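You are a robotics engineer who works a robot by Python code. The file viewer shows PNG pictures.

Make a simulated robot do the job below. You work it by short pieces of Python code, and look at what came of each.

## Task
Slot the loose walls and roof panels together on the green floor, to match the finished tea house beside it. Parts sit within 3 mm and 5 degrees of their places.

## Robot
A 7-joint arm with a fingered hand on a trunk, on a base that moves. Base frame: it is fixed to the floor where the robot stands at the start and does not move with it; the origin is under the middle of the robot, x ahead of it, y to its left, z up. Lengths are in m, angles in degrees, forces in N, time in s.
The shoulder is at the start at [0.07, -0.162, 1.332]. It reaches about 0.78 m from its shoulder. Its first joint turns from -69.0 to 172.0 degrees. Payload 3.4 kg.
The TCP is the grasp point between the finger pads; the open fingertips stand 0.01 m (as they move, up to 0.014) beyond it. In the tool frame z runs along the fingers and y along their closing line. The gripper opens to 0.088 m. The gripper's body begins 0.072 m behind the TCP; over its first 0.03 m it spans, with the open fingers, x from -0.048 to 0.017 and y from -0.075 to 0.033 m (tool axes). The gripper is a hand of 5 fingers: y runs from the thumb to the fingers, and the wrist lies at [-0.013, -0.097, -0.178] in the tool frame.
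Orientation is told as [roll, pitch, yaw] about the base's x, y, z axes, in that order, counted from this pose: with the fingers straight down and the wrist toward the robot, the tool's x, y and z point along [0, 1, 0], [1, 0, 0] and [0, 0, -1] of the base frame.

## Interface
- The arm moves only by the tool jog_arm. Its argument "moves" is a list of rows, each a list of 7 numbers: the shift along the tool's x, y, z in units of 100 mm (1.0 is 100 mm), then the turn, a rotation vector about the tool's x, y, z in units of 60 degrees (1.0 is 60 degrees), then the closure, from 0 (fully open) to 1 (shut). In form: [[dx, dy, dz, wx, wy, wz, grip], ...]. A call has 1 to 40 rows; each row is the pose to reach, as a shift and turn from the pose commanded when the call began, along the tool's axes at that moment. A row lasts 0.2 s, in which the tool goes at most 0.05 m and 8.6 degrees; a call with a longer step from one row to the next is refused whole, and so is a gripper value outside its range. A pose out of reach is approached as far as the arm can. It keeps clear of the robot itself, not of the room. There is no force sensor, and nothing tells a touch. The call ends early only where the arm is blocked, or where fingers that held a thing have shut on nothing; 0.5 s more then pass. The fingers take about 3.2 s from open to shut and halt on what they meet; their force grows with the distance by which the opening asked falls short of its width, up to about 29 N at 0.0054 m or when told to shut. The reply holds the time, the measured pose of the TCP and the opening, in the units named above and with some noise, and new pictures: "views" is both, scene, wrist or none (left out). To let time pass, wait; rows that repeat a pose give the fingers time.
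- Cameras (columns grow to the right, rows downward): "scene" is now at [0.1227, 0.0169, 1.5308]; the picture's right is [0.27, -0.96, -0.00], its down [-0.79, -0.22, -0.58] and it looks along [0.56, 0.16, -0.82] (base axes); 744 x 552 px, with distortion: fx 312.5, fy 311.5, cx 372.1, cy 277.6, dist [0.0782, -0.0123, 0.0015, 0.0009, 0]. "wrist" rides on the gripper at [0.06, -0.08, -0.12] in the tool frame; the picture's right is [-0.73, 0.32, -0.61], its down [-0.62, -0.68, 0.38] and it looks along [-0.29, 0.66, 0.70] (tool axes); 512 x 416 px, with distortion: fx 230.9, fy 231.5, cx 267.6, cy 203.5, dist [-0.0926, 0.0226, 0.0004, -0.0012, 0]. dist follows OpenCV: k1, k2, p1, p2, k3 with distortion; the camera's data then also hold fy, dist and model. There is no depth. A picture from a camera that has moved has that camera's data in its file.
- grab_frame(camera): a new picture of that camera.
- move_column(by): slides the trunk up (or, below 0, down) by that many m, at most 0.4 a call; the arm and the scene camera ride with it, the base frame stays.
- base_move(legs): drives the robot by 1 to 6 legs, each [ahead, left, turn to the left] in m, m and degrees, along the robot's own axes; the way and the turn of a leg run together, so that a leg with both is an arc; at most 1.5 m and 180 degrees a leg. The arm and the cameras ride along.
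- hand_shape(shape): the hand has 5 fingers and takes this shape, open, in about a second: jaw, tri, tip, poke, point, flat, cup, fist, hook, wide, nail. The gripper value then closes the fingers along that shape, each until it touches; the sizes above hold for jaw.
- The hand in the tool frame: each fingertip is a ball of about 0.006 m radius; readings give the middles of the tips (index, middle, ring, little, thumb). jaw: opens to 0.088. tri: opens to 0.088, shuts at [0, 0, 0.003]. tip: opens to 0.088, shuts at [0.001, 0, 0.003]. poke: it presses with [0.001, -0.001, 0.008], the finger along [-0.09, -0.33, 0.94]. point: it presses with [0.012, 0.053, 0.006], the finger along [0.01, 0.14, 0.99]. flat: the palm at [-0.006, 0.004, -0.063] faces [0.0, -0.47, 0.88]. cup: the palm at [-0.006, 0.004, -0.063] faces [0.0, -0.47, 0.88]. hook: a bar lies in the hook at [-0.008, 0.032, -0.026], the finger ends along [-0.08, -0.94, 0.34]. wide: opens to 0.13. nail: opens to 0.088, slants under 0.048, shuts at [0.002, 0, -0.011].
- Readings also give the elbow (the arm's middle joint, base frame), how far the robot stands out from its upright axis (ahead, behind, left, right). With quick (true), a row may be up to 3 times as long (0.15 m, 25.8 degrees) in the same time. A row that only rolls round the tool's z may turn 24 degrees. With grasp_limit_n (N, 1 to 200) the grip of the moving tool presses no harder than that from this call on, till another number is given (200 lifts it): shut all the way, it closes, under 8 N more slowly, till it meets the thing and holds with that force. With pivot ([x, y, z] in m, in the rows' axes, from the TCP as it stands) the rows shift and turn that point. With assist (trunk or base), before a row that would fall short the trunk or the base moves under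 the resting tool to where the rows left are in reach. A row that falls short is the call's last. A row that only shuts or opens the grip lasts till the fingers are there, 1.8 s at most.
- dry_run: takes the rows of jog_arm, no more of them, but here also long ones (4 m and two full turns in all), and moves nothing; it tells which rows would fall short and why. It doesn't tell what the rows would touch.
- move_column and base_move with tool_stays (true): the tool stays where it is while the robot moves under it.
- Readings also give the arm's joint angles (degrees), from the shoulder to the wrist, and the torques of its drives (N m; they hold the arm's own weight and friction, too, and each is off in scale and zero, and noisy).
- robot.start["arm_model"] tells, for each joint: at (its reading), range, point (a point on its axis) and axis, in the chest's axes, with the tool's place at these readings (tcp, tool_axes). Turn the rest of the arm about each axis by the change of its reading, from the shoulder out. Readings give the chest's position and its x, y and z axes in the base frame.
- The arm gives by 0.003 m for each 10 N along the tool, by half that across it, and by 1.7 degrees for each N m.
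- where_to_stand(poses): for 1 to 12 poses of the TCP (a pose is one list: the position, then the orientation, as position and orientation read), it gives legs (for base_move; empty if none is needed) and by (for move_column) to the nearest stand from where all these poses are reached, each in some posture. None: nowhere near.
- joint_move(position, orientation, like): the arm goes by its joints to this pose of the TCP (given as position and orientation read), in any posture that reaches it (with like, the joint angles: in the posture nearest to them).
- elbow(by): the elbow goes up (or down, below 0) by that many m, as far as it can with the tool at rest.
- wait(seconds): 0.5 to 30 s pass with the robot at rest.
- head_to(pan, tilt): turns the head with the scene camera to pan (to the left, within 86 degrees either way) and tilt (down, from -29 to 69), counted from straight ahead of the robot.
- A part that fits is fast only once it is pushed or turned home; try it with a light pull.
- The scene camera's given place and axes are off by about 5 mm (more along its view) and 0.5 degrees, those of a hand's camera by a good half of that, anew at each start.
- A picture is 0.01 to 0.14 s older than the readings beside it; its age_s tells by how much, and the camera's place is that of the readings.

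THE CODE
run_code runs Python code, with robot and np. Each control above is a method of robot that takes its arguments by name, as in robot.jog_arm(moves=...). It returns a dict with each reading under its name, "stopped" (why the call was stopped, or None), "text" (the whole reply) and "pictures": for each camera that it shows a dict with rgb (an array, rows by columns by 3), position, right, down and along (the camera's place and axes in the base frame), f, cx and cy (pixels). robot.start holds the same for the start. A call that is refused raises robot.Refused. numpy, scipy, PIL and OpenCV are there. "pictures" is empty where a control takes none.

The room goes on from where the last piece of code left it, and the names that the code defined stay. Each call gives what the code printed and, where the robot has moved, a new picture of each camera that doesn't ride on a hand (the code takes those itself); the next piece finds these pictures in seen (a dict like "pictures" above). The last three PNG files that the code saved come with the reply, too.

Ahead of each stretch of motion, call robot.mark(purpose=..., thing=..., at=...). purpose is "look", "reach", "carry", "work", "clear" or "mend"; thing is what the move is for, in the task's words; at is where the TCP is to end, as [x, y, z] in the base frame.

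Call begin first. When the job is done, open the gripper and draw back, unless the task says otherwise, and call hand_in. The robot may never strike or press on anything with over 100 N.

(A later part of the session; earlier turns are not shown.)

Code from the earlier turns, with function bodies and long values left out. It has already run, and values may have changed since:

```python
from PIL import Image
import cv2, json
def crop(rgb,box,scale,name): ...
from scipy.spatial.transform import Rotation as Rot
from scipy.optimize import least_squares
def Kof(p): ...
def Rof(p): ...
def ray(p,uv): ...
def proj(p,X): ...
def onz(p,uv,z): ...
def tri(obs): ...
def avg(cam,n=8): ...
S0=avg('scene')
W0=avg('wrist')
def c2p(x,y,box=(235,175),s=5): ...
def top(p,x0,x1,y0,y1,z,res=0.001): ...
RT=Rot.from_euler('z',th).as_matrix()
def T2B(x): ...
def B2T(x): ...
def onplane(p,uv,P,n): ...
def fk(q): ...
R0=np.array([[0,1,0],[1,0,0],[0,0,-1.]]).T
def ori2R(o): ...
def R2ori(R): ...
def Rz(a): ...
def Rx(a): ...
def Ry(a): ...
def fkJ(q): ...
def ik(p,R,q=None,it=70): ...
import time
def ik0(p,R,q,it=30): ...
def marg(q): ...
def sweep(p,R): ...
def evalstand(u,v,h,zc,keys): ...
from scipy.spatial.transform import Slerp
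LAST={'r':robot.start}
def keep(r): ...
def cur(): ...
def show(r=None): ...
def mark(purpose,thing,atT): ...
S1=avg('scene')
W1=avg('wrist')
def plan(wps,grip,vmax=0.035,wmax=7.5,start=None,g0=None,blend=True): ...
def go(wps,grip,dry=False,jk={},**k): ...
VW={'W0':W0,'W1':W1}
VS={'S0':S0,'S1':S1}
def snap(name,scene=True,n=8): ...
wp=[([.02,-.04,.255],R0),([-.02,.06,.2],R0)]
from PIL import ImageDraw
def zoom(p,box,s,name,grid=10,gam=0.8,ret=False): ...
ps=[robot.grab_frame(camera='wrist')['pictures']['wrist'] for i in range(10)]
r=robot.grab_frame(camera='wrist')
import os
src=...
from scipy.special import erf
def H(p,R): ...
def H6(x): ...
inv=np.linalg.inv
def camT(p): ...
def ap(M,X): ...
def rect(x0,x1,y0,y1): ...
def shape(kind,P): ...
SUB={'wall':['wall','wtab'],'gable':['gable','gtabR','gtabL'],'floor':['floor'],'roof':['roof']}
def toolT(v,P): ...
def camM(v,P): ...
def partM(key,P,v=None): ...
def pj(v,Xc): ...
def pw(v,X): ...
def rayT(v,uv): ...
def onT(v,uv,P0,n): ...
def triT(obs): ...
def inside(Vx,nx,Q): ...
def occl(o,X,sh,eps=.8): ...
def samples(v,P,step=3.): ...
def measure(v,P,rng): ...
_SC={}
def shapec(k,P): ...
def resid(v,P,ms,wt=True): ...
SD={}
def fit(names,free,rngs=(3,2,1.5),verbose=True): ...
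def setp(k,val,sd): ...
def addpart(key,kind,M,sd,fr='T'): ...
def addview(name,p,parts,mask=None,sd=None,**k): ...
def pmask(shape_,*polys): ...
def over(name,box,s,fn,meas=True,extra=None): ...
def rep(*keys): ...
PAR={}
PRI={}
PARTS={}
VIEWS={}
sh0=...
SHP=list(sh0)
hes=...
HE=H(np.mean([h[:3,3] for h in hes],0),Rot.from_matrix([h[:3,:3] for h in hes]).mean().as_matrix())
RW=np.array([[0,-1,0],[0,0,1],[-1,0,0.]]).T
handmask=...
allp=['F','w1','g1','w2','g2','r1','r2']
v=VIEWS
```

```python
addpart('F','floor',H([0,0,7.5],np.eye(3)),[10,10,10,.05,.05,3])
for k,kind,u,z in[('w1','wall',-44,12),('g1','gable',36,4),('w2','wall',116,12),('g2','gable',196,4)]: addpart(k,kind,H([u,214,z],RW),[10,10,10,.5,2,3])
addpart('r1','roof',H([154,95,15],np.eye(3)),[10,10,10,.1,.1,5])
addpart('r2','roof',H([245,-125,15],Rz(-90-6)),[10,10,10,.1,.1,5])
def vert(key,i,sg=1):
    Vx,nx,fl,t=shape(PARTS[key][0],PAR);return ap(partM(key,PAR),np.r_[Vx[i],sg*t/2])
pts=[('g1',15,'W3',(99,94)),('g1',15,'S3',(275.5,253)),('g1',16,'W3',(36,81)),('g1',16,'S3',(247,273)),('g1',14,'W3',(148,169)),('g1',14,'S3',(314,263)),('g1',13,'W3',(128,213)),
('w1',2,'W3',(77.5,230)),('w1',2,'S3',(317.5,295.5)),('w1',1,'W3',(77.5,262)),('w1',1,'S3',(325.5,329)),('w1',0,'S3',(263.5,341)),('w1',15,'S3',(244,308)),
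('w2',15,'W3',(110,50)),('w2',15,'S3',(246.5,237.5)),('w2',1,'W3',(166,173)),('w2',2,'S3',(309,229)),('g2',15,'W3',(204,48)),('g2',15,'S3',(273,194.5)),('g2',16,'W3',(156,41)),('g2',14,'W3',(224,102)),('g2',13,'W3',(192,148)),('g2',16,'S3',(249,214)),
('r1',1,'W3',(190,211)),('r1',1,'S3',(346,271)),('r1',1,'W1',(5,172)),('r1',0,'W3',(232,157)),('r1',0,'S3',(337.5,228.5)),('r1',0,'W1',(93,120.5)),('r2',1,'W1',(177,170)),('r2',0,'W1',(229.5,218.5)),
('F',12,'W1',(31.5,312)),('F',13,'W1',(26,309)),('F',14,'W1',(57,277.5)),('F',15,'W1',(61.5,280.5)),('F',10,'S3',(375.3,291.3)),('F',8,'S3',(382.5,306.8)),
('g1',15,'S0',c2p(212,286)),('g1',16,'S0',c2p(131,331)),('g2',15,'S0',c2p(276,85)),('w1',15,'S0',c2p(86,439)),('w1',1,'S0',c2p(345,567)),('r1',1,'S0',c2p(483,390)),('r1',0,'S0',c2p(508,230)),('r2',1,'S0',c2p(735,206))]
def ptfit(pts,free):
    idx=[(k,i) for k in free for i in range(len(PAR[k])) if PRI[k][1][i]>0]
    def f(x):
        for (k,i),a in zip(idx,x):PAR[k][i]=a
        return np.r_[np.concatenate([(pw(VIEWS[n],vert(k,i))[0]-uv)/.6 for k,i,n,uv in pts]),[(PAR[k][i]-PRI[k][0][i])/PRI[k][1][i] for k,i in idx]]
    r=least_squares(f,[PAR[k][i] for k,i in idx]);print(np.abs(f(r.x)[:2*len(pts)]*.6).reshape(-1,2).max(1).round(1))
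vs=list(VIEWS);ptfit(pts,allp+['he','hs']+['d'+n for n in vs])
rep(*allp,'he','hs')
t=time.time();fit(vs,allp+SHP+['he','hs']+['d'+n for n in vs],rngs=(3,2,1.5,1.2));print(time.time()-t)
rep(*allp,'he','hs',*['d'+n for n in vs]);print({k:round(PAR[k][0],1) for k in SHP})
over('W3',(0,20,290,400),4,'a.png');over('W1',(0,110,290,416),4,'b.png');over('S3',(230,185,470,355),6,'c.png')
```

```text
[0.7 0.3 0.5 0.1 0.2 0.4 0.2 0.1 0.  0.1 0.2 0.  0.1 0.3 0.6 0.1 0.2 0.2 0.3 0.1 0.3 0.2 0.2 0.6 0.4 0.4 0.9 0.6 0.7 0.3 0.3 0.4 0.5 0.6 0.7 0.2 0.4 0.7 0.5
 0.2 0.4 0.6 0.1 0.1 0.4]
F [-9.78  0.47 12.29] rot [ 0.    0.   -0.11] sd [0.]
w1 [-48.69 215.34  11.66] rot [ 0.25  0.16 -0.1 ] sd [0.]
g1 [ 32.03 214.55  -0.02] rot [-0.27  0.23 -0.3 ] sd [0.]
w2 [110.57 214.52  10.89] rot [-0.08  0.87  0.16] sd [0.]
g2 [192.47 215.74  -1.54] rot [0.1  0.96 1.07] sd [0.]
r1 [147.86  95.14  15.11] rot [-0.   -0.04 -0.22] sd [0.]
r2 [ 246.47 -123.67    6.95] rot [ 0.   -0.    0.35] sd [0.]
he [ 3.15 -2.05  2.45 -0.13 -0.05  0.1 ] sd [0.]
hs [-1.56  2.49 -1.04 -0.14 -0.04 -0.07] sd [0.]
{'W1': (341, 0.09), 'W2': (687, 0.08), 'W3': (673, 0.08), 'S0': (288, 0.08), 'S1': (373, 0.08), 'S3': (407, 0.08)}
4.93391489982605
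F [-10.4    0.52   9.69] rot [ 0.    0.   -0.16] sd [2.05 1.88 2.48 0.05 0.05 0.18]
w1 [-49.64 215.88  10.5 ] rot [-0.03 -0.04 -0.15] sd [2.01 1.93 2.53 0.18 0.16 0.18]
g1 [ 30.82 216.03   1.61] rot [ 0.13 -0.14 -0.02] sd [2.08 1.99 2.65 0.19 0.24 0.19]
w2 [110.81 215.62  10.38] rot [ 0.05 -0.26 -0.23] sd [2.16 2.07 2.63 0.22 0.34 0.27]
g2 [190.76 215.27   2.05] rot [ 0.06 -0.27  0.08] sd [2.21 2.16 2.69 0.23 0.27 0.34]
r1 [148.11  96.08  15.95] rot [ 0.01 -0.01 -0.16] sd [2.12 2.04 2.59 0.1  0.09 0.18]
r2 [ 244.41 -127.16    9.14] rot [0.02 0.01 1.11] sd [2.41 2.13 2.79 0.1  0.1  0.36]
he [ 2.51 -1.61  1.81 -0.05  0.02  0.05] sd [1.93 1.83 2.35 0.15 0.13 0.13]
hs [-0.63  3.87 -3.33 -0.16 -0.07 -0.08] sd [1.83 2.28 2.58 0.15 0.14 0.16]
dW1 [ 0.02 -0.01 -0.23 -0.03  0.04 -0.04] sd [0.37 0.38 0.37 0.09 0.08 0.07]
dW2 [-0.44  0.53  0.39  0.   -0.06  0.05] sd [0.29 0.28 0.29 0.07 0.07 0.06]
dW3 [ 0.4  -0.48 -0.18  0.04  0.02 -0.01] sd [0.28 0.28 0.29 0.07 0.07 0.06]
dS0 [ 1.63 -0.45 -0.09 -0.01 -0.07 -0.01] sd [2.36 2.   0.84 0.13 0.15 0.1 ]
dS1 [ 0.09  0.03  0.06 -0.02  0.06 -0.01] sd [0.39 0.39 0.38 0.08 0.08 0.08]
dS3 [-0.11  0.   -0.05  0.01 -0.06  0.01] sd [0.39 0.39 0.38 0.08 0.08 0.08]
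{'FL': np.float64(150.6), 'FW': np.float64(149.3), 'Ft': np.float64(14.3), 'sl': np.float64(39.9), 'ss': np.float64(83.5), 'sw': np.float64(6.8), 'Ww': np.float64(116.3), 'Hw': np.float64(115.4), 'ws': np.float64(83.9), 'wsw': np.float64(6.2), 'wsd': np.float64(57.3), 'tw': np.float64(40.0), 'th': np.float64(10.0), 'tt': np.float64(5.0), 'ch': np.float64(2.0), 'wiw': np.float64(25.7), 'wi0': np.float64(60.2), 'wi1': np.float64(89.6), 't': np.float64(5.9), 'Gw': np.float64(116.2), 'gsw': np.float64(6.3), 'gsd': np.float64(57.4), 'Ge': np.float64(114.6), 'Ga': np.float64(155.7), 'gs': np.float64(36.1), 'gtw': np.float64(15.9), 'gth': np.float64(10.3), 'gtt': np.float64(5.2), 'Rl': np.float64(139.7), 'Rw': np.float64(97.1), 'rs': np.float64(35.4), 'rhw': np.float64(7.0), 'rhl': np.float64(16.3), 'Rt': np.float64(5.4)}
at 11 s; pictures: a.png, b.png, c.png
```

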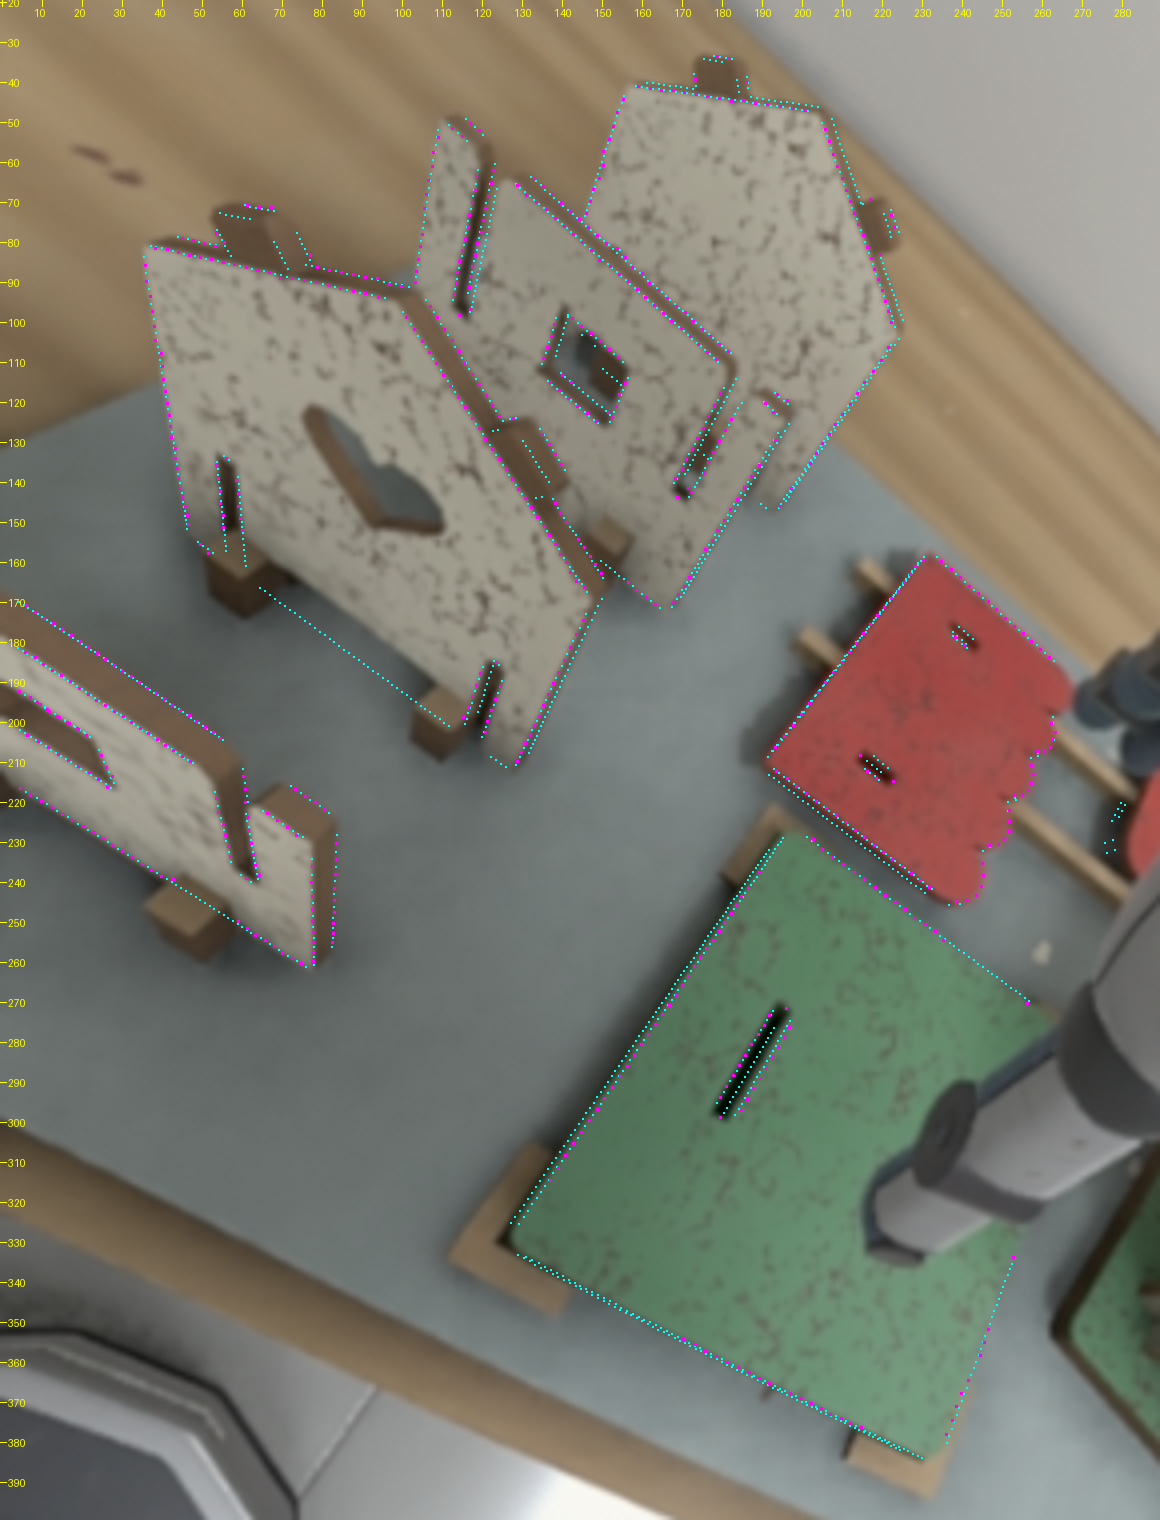

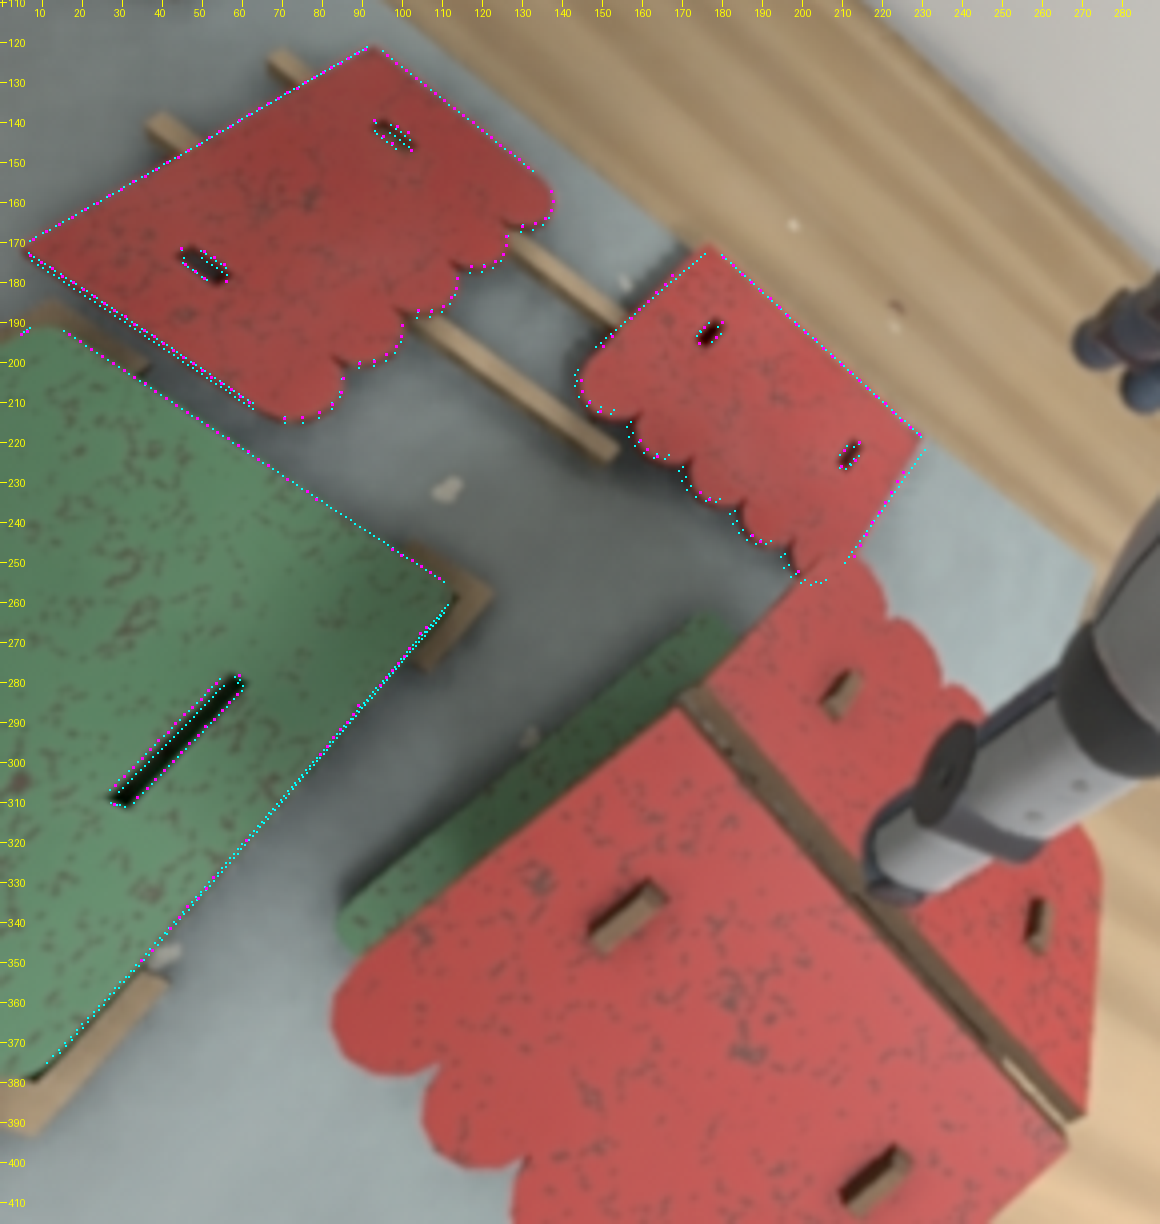

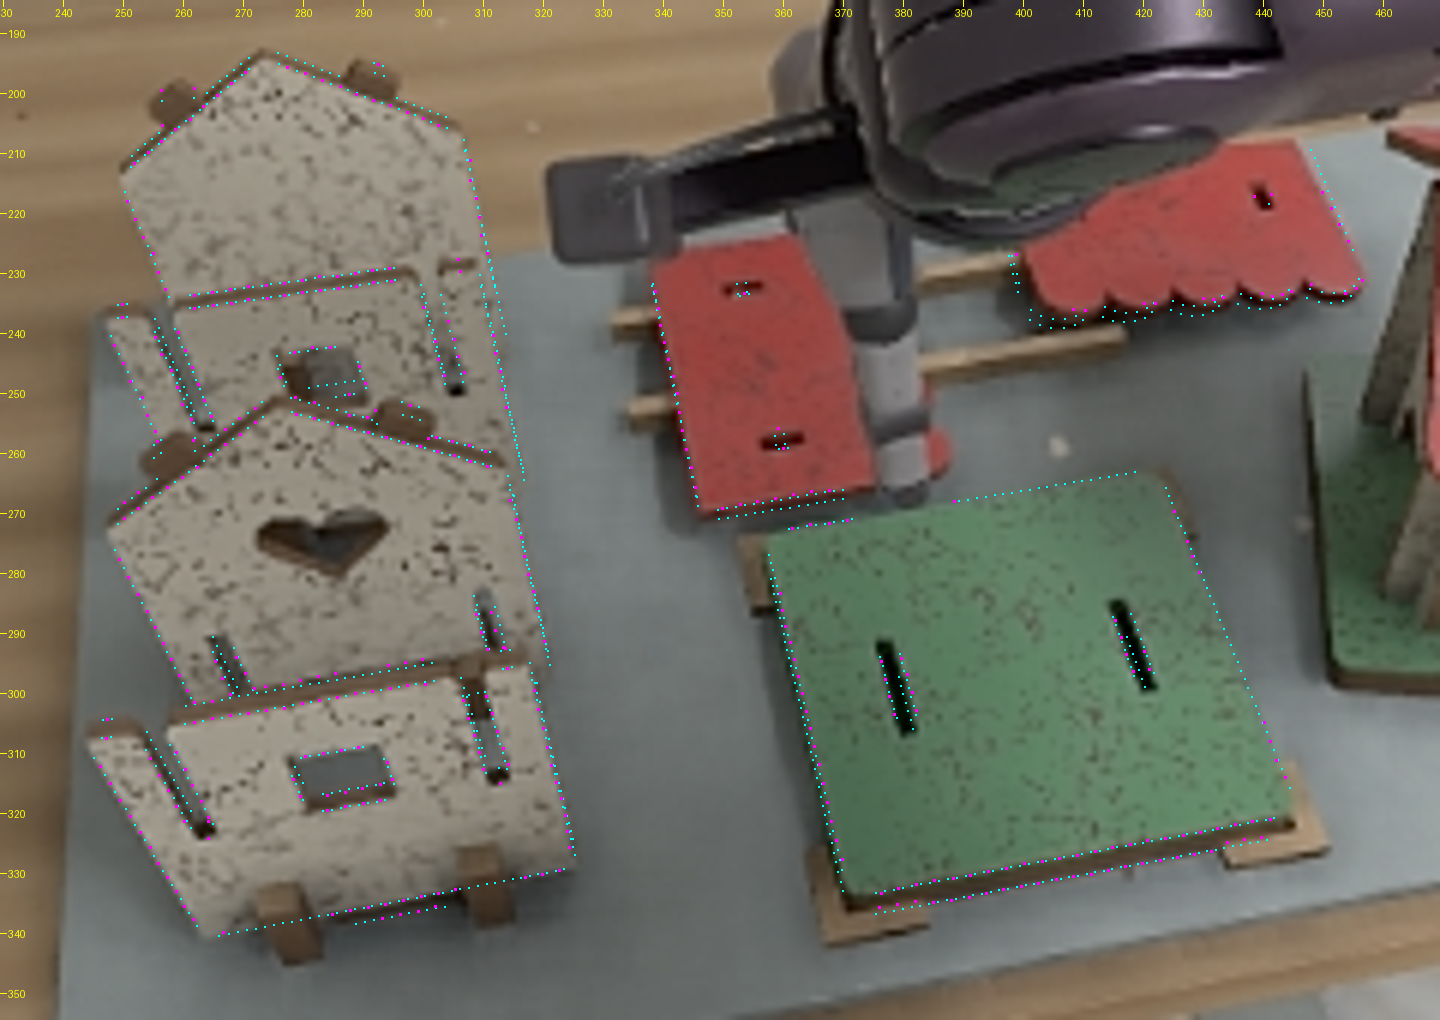

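```python
src=src.replace("(-s+w,c,0),(-s+w+c,0,1),(s-w-c,0,0),(s-w,c,1)","(-s+w,g('gm')+c,0),(-s+w+c,g('gm'),1),(s-w-c,g('gm'),0),(s-w,g('gm')+c,1)");exec(src)
setp('gm',8,4);SHP.append('gm')
PRI['r2'][1][3:5]=8;PAR['r2'][3]=4
fit(vs,allp+SHP+['he','hs']+['d'+n for n in vs],rngs=(3,2,2,1.5,1.2))
rep(*allp,'he','hs');print({k:float(round(PAR[k][0],1)) for k in SHP})
def balls(name,tips,r=6):
    v=VIEWS[name];M=toolT(v,PAR);o=camM(v,PAR)[:3,3];out=[]
    for t in ap(M,np.array(tips)*1000):
        d=(t-o)/np.linalg.norm(t-o);a=np.cross(d,[1,0,0]);a/=np.linalg.norm(a);b=np.cross(d,a)
        out+=[t]+[t+r*(a*np.cos(x)+b*np.sin(x)) for x in np.arange(0,6.28,.3)]
    return np.array(out)
over('W3',(200,170,330,345),7,'a.png',extra=balls('W3',LAST['r']['fingertips']))
over('W1',(120,150,320,350),6,'b.png',extra=balls('W1',LAST['r']['fingertips']))
over('S1',(430,265,570,335),9,'c.png')
```

```text
{'W1': (362, 0.09), 'W2': (692, 0.08), 'W3': (675, 0.08), 'S0': (295, 0.08), 'S1': (388, 0.09), 'S3': (424, 0.08)}
F [-10.63   0.52   9.56] rot [ 0.    0.   -0.15] sd [2.03 1.88 2.48 0.05 0.05 0.18]
w1 [-49.92 215.92  10.34] rot [-0.03 -0.05 -0.14] sd [1.98 1.93 2.53 0.18 0.16 0.18]
g1 [ 30.46 216.03   1.72] rot [ 0.1  -0.12 -0.03] sd [2.06 1.99 2.68 0.19 0.25 0.19]
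w2 [110.57 215.69  10.36] rot [ 0.06 -0.28 -0.23] sd [2.14 2.07 2.62 0.22 0.34 0.26]
g2 [190.64 215.42   2.2 ] rot [ 0.08 -0.3   0.16] sd [2.2  2.16 2.73 0.23 0.28 0.33]
r1 [148.    96.15  15.78] rot [ 0.01  0.   -0.16] sd [2.11 2.03 2.6  0.1  0.09 0.18]
r2 [ 242.55 -124.24   11.67] rot [6.27 0.87 5.48] sd [2.33 2.12 2.7  0.36 0.37 0.29]
he [ 2.41 -1.27  1.63 -0.03  0.02  0.06] sd [1.93 1.82 2.33 0.15 0.13 0.13]
hs [-0.36  4.54 -3.65 -0.13 -0.1  -0.09] sd [1.81 2.22 2.55 0.15 0.13 0.15]
{'FL': 150.7, 'FW': 149.3, 'Ft': 14.3, 'sl': 39.9, 'ss': 83.6, 'sw': 6.8, 'Ww': 116.3, 'Hw': 115.3, 'ws': 83.9, 'wsw': 6.2, 'wsd': 57.3, 'tw': 40.0, 'th': 10.0, 'tt': 5.0, 'ch': 2.0, 'wiw': 25.7, 'wi0': 60.2, 'wi1': 89.6, 't': 5.9, 'Gw': 116.3, 'gsw': 6.3, 'gsd': 57.3, 'Ge': 114.4, 'Ga': 155.5, 'gs': 36.1, 'gtw': 16.0, 'gth': 10.4, 'gtt': 5.2, 'Rl': 139.9, 'Rw': 97.2, 'rs': 35.5, 'rhw': 7.1, 'rhl': 16.3, 'Rt': 5.5, 'gm': 12.6}
at 11 s; pictures: a.png, b.png, c.png
```

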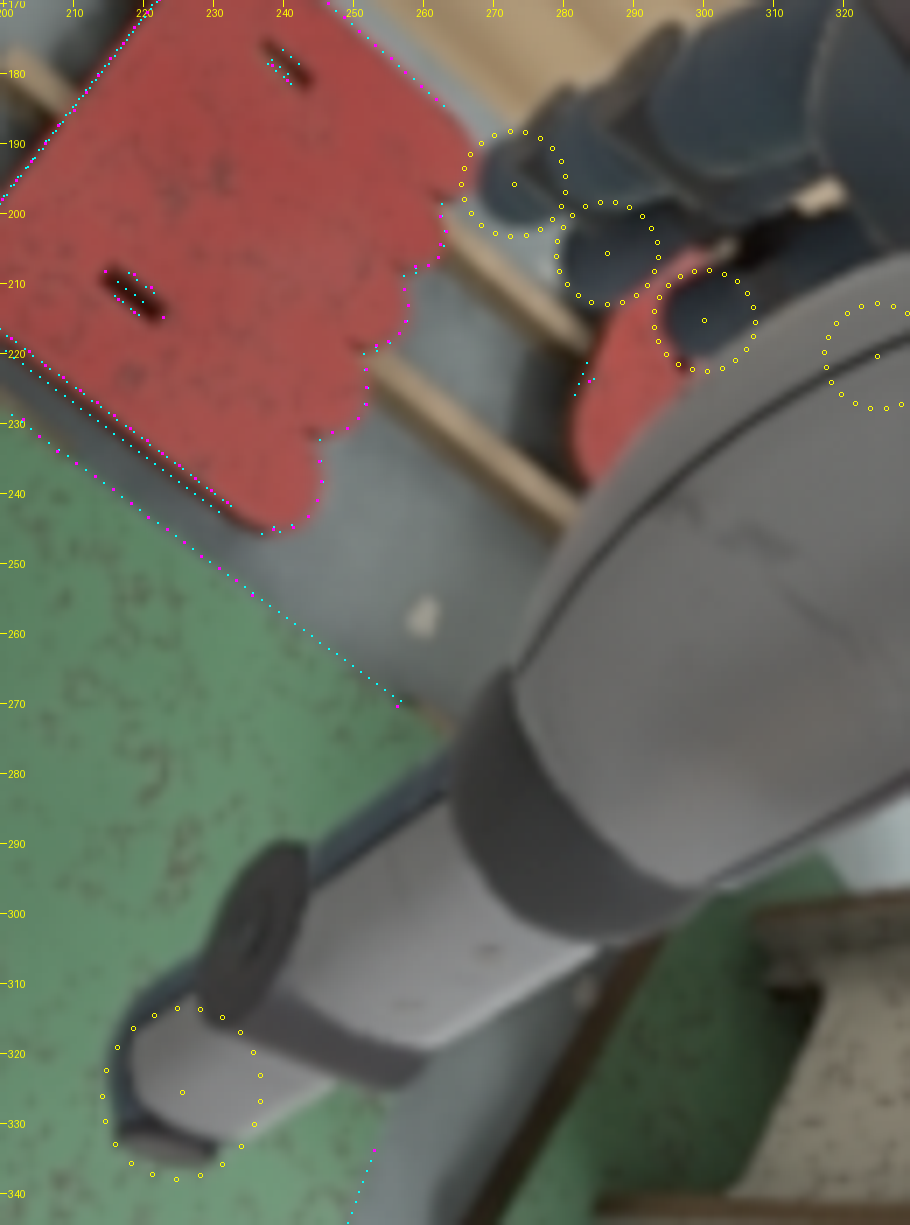

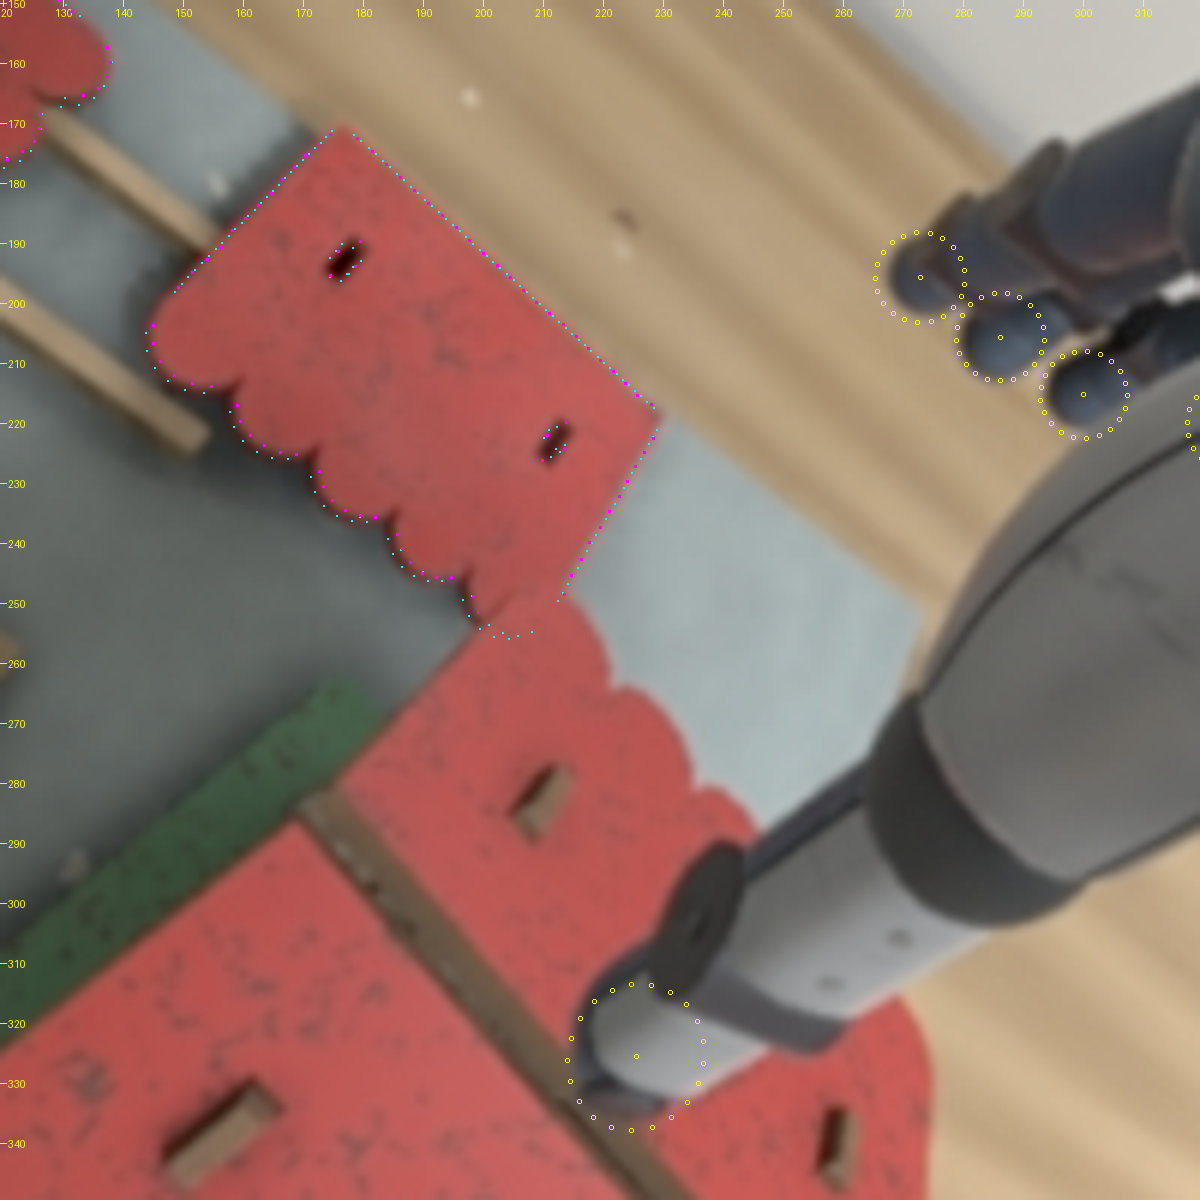

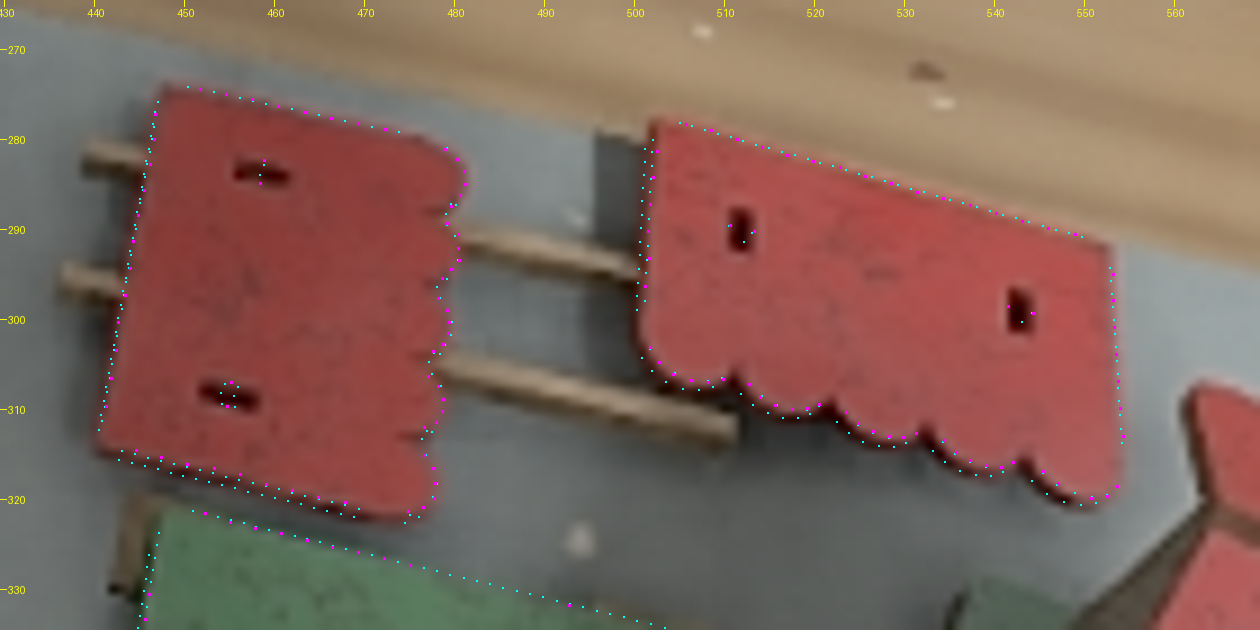

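```python
mm=lambda *a:np.array(a if len(a)>1 else a[0],float)/1000
mark('reach','first side wall',mm(-50,218,115))
wp=[(mm(-48,195,190),R0),(mm(-50,218,148),R0)]
go(wp,.62,g0=0,dry=True)
go(wp,.62,g0=0)
print(LAST['r']['fingertips'])
snap('4')
```

```text
7 every row is in reach
fingertips at the last pose, as now bent (base frame): [[0.577, 0.415, 0.911], [0.581, 0.401, 0.91], [0.584, 0.388, 0.914], [0.585, 0.375, 0.93], [0.481, 0.388, 0.912]]
t 13.7 T [-0.0506  0.2179  0.1489] ori [ 0.1 -0.1 -0.3] gap 0.033 q [114.6, 4.5, -118.0, 118.2, 64.1, -71.6, 121.2] tau [10.77, 1.63, 4.09, -2.19, -0.58, -0.21, 0.03] chest [0.1284, 0.2319, 1.1126]
[[0.0043, 0.0222, 0.0022], [-0.0085, 0.0221, 0.0039], [-0.0229, 0.0231, -0.0002], [-0.0362, 0.0243, -0.0098], [0.0, -0.0227, 0.002]]
at 14 s; pictures: scene, w4.png
```

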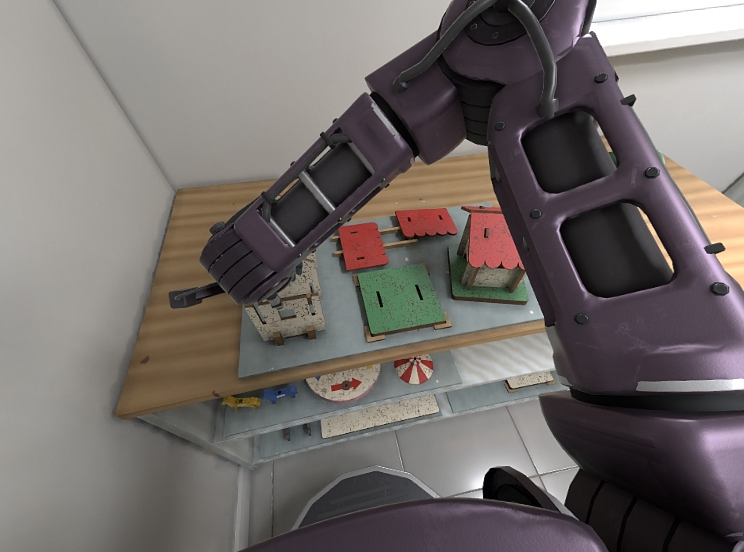

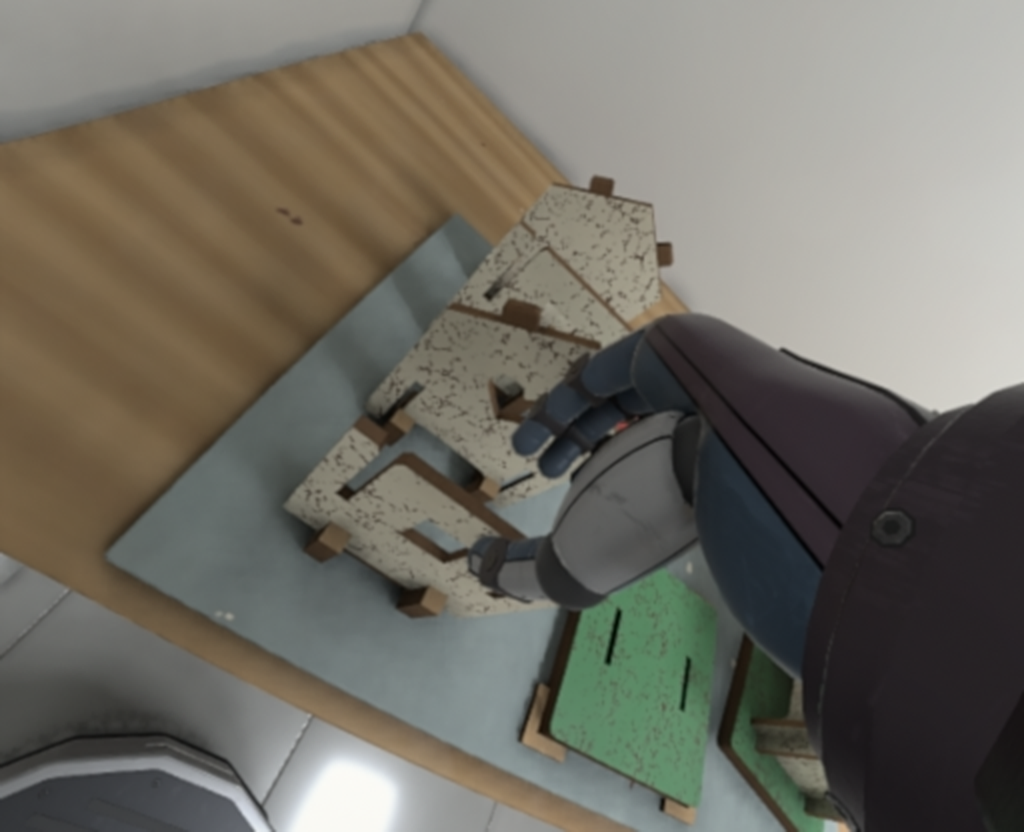

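```python
body=[(325,156),(345,153),(395,172),(465,195),(512,188),(512,416),(400,416),(398,340),(370,315),(345,280),(300,305)]
mask33=pmask((416,512),[(255,218),(268,198),(290,174),(315,164)]+body+[(275,303),(250,299),(233,288),(232,272),(242,266),(272,266),(283,240),(272,240),(256,228)])
addview('W4',VW['W4'],allp,mask33)
addview('S4',VS['S4'],['F','r1','r2'])
vs=list(VIEWS)
fit(['W4'],['dW4'],rngs=(3,2))
fit(vs,allp+SHP+['he','hs']+['d'+n for n in vs],rngs=(2,1.5,1.2))
rep(*allp,'he','hs','dW4');print({k:float(round(PAR[k][0],1)) for k in SHP})
def pose(M): return np.r_[M[:3,3],R2ori(M[:3,:3])].round(2)
print(pose(toolT(VIEWS['W4'],PAR)))
over('W4',(130,80,370,416),4,'a.png',extra=balls('W4',LAST['r']['fingertips']))
```

```text
{'W4': (396, 0.24)}
{'W1': (363, 0.08), 'W2': (689, 0.08), 'W3': (676, 0.08), 'S0': (293, 0.08), 'S1': (387, 0.08), 'S3': (430, 0.09), 'W4': (389, 0.16), 'S4': (222, 0.08)}
F [-11.31   1.02   9.24] rot [-0.02 -0.   -0.27] sd [1.92 1.8  2.43 0.05 0.05 0.13]
w1 [-50.78 215.95  11.32] rot [ 0.05 -0.08 -0.16] sd [1.86 1.81 2.46 0.13 0.14 0.13]
g1 [ 29.06 215.9    3.28] rot [ 0.06  0.01 -0.14] sd [1.9  1.85 2.57 0.14 0.19 0.14]
w2 [109.28 215.78  11.13] rot [ 0.09 -0.26 -0.25] sd [1.97 1.91 2.52 0.2  0.3  0.23]
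g2 [189.47 215.59   3.59] rot [ 0.13 -0.32  0.26] sd [2.02 1.97 2.63 0.2  0.26 0.28]
r1 [147.03  96.54  15.96] rot [ 0.02  0.01 -0.16] sd [1.96 1.89 2.55 0.09 0.09 0.15]
r2 [ 241.61 -123.85   11.54] rot [6.63 0.58 5.27] sd [2.14 1.96 2.63 0.31 0.32 0.27]
he [ 1.96 -0.79  1.14 -0.   -0.02  0.12] sd [1.89 1.75 2.29 0.13 0.1  0.1 ]
hs [ 0.13  4.98 -3.16 -0.13 -0.17 -0.04] sd [1.69 2.11 2.43 0.13 0.11 0.11]
dW4 [ 0.3  -0.08 -0.15  0.03  0.02  0.02] sd [0.33 0.33 0.3  0.07 0.07 0.06]
{'FL': 150.4, 'FW': 149.5, 'Ft': 14.6, 'sl': 40.1, 'ss': 83.4, 'sw': 6.7, 'Ww': 115.9, 'Hw': 115.1, 'ws': 83.6, 'wsw': 6.3, 'wsd': 57.3, 'tw': 40.0, 'th': 10.0, 'tt': 5.0, 'ch': 2.0, 'wiw': 25.6, 'wi0': 60.2, 'wi1': 89.4, 't': 5.8, 'Gw': 115.9, 'gsw': 6.2, 'gsd': 56.8, 'Ge': 113.6, 'Ga': 154.4, 'gs': 36.0, 'gtw': 15.8, 'gth': 10.3, 'gtt': 5.2, 'Rl': 139.8, 'Rw': 97.0, 'rs': 35.3, 'rhw': 7.1, 'rhl': 16.3, 'Rt': 5.5, 'gm': 11.9}
[-49.85 217.85 148.43   0.16  -0.03  -0.26]
at 14 s; pictures: a.png
```

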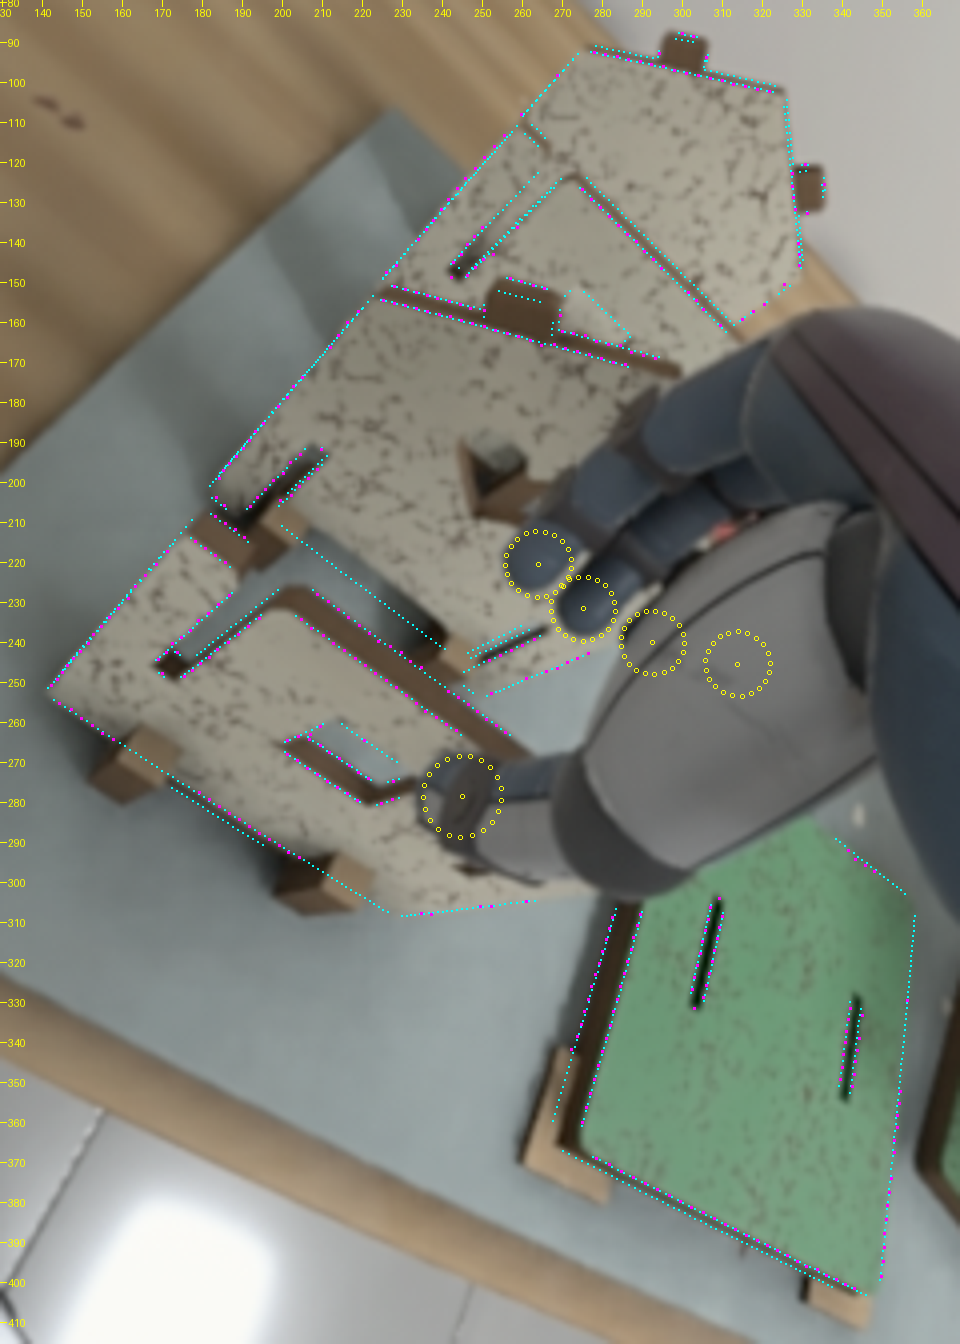

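```python
def st(name):
    M=toolT(VIEWS[name],PAR);return T2B(M[:3,3]/1000),RT@M[:3,:3]
rows=plan([(mm(-50.4,218,115),Rz(-.15)@R0)],.78,g0=.62,start=st('W4'),vmax=.015)
rows+=[rows[-1][:6]+[1.0]]
keep(robot.jog_arm(moves=rows));show();print(LAST['r']['fingertips'])
snap('5')
```

```text
t 16.2 T [-0.0505  0.2176  0.1142] ori [-0.3  0.1 -0.3] gap 0.0071 q [110.8, 2.7, -121.4, 117.2, 59.6, -71.1, 124.2] tau [12.33, 1.47, 4.65, -3.01, -1.04, -0.35, 0.12] chest [0.1282, 0.2318, 1.111]
[[0.0099, 0.0067, 0.0025], [-0.0087, 0.008, 0.0022], [-0.0228, 0.0075, -0.0006], [-0.036, 0.0093, -0.01], [0.0009, -0.0053, 0.0008]]
at 16 s; pictures: scene, w5.png
```

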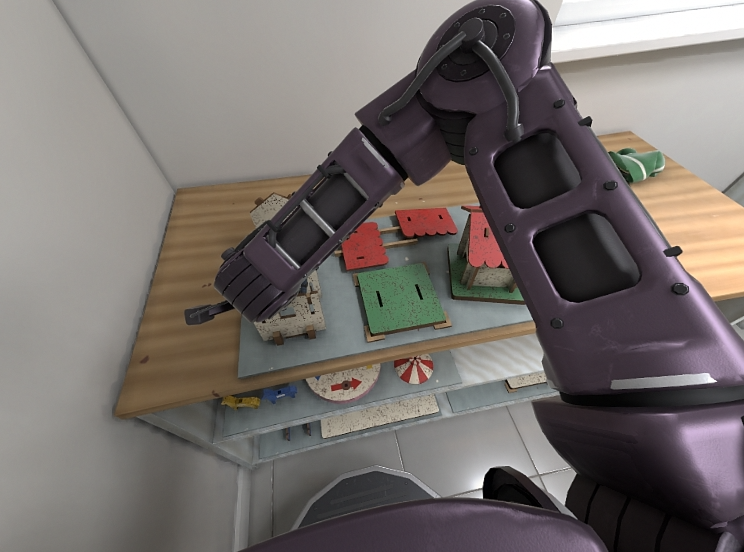

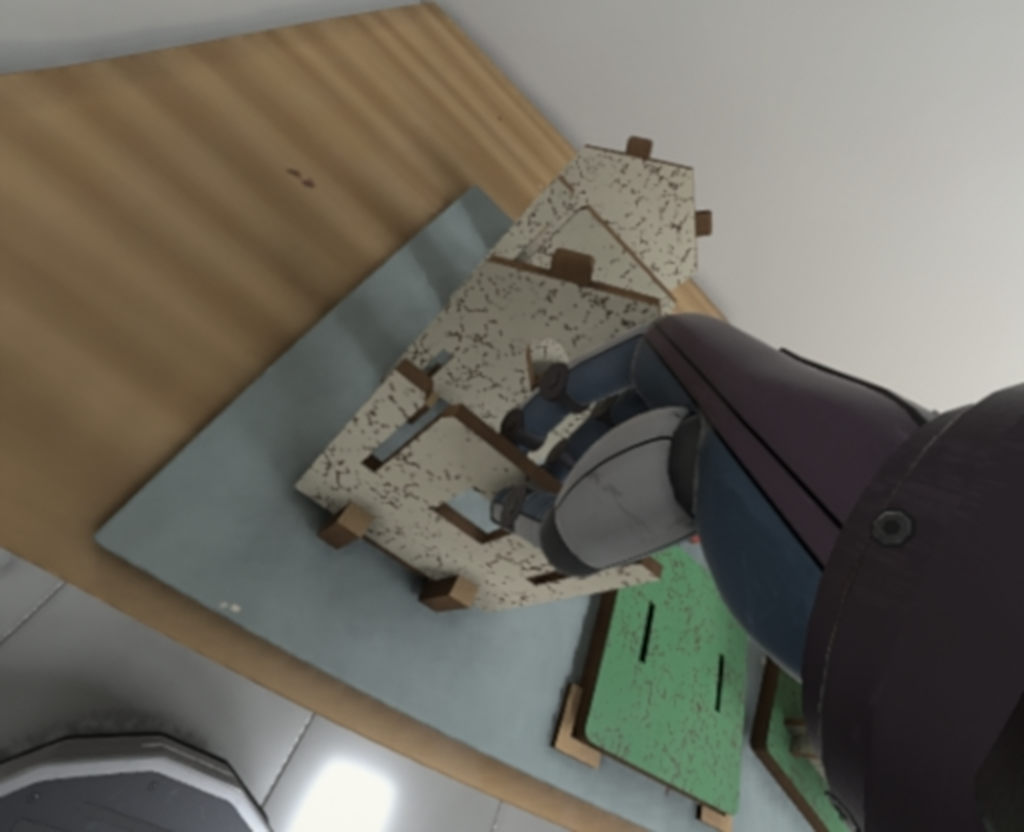

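```python
print(triT([(VIEWS['W3'],(35.5,246)),(VIEWS['S3'],(306.5,331))]),triT([(VIEWS['W3'],(35.5,246)),(VIEWS['W4'],(207.5,302))]))
mark('carry','first side wall',mm(-13,41.5,119.5))
wp=[(mm(-50.5,217.6,162),Rz(-.15)@R0,.02),(mm(-20,60,165),Rz(82)@R0),(mm(-13,41.5,141),Rz(89.75)@R0,.015)]
go(wp,1,dry=True)
go(wp,1);print(LAST['r']['fingertips'])
snap('6')
```

```text
(array([-64.6, 191.9,  36.5]), [array([0.2, 0.2]), array([-0.1, -0. ])]) (array([-64.7, 192.8,  33.5]), [array([-0.4,  0.6]), array([ 0.2, -0.6])])
17 every row is in reach
fingertips at the last pose, as now bent (base frame): [[0.595, 0.241, 0.905], [0.613, 0.246, 0.905], [0.627, 0.249, 0.907], [0.639, 0.253, 0.917], [0.607, 0.231, 0.906]]
t 20.1 T [-0.0125  0.0417  0.1419] ori [ 0.   0.1 89.5] gap 0.0045 q [100.0, 48.6, -109.5, 100.1, 124.1, -51.2, -53.4] tau [11.51, -1.89, 5.58, -1.61, 0.12, 0.42, -0.04] chest [0.1291, 0.23, 1.1117]
[[0.0051, 0.0099, 0.0029], [-0.0098, 0.0065, 0.0021], [-0.0228, 0.0054, -0.001], [-0.0355, 0.0063, -0.0114], [0.0025, -0.0033, 0.0009]]
at 20 s; pictures: scene, w6.png
```

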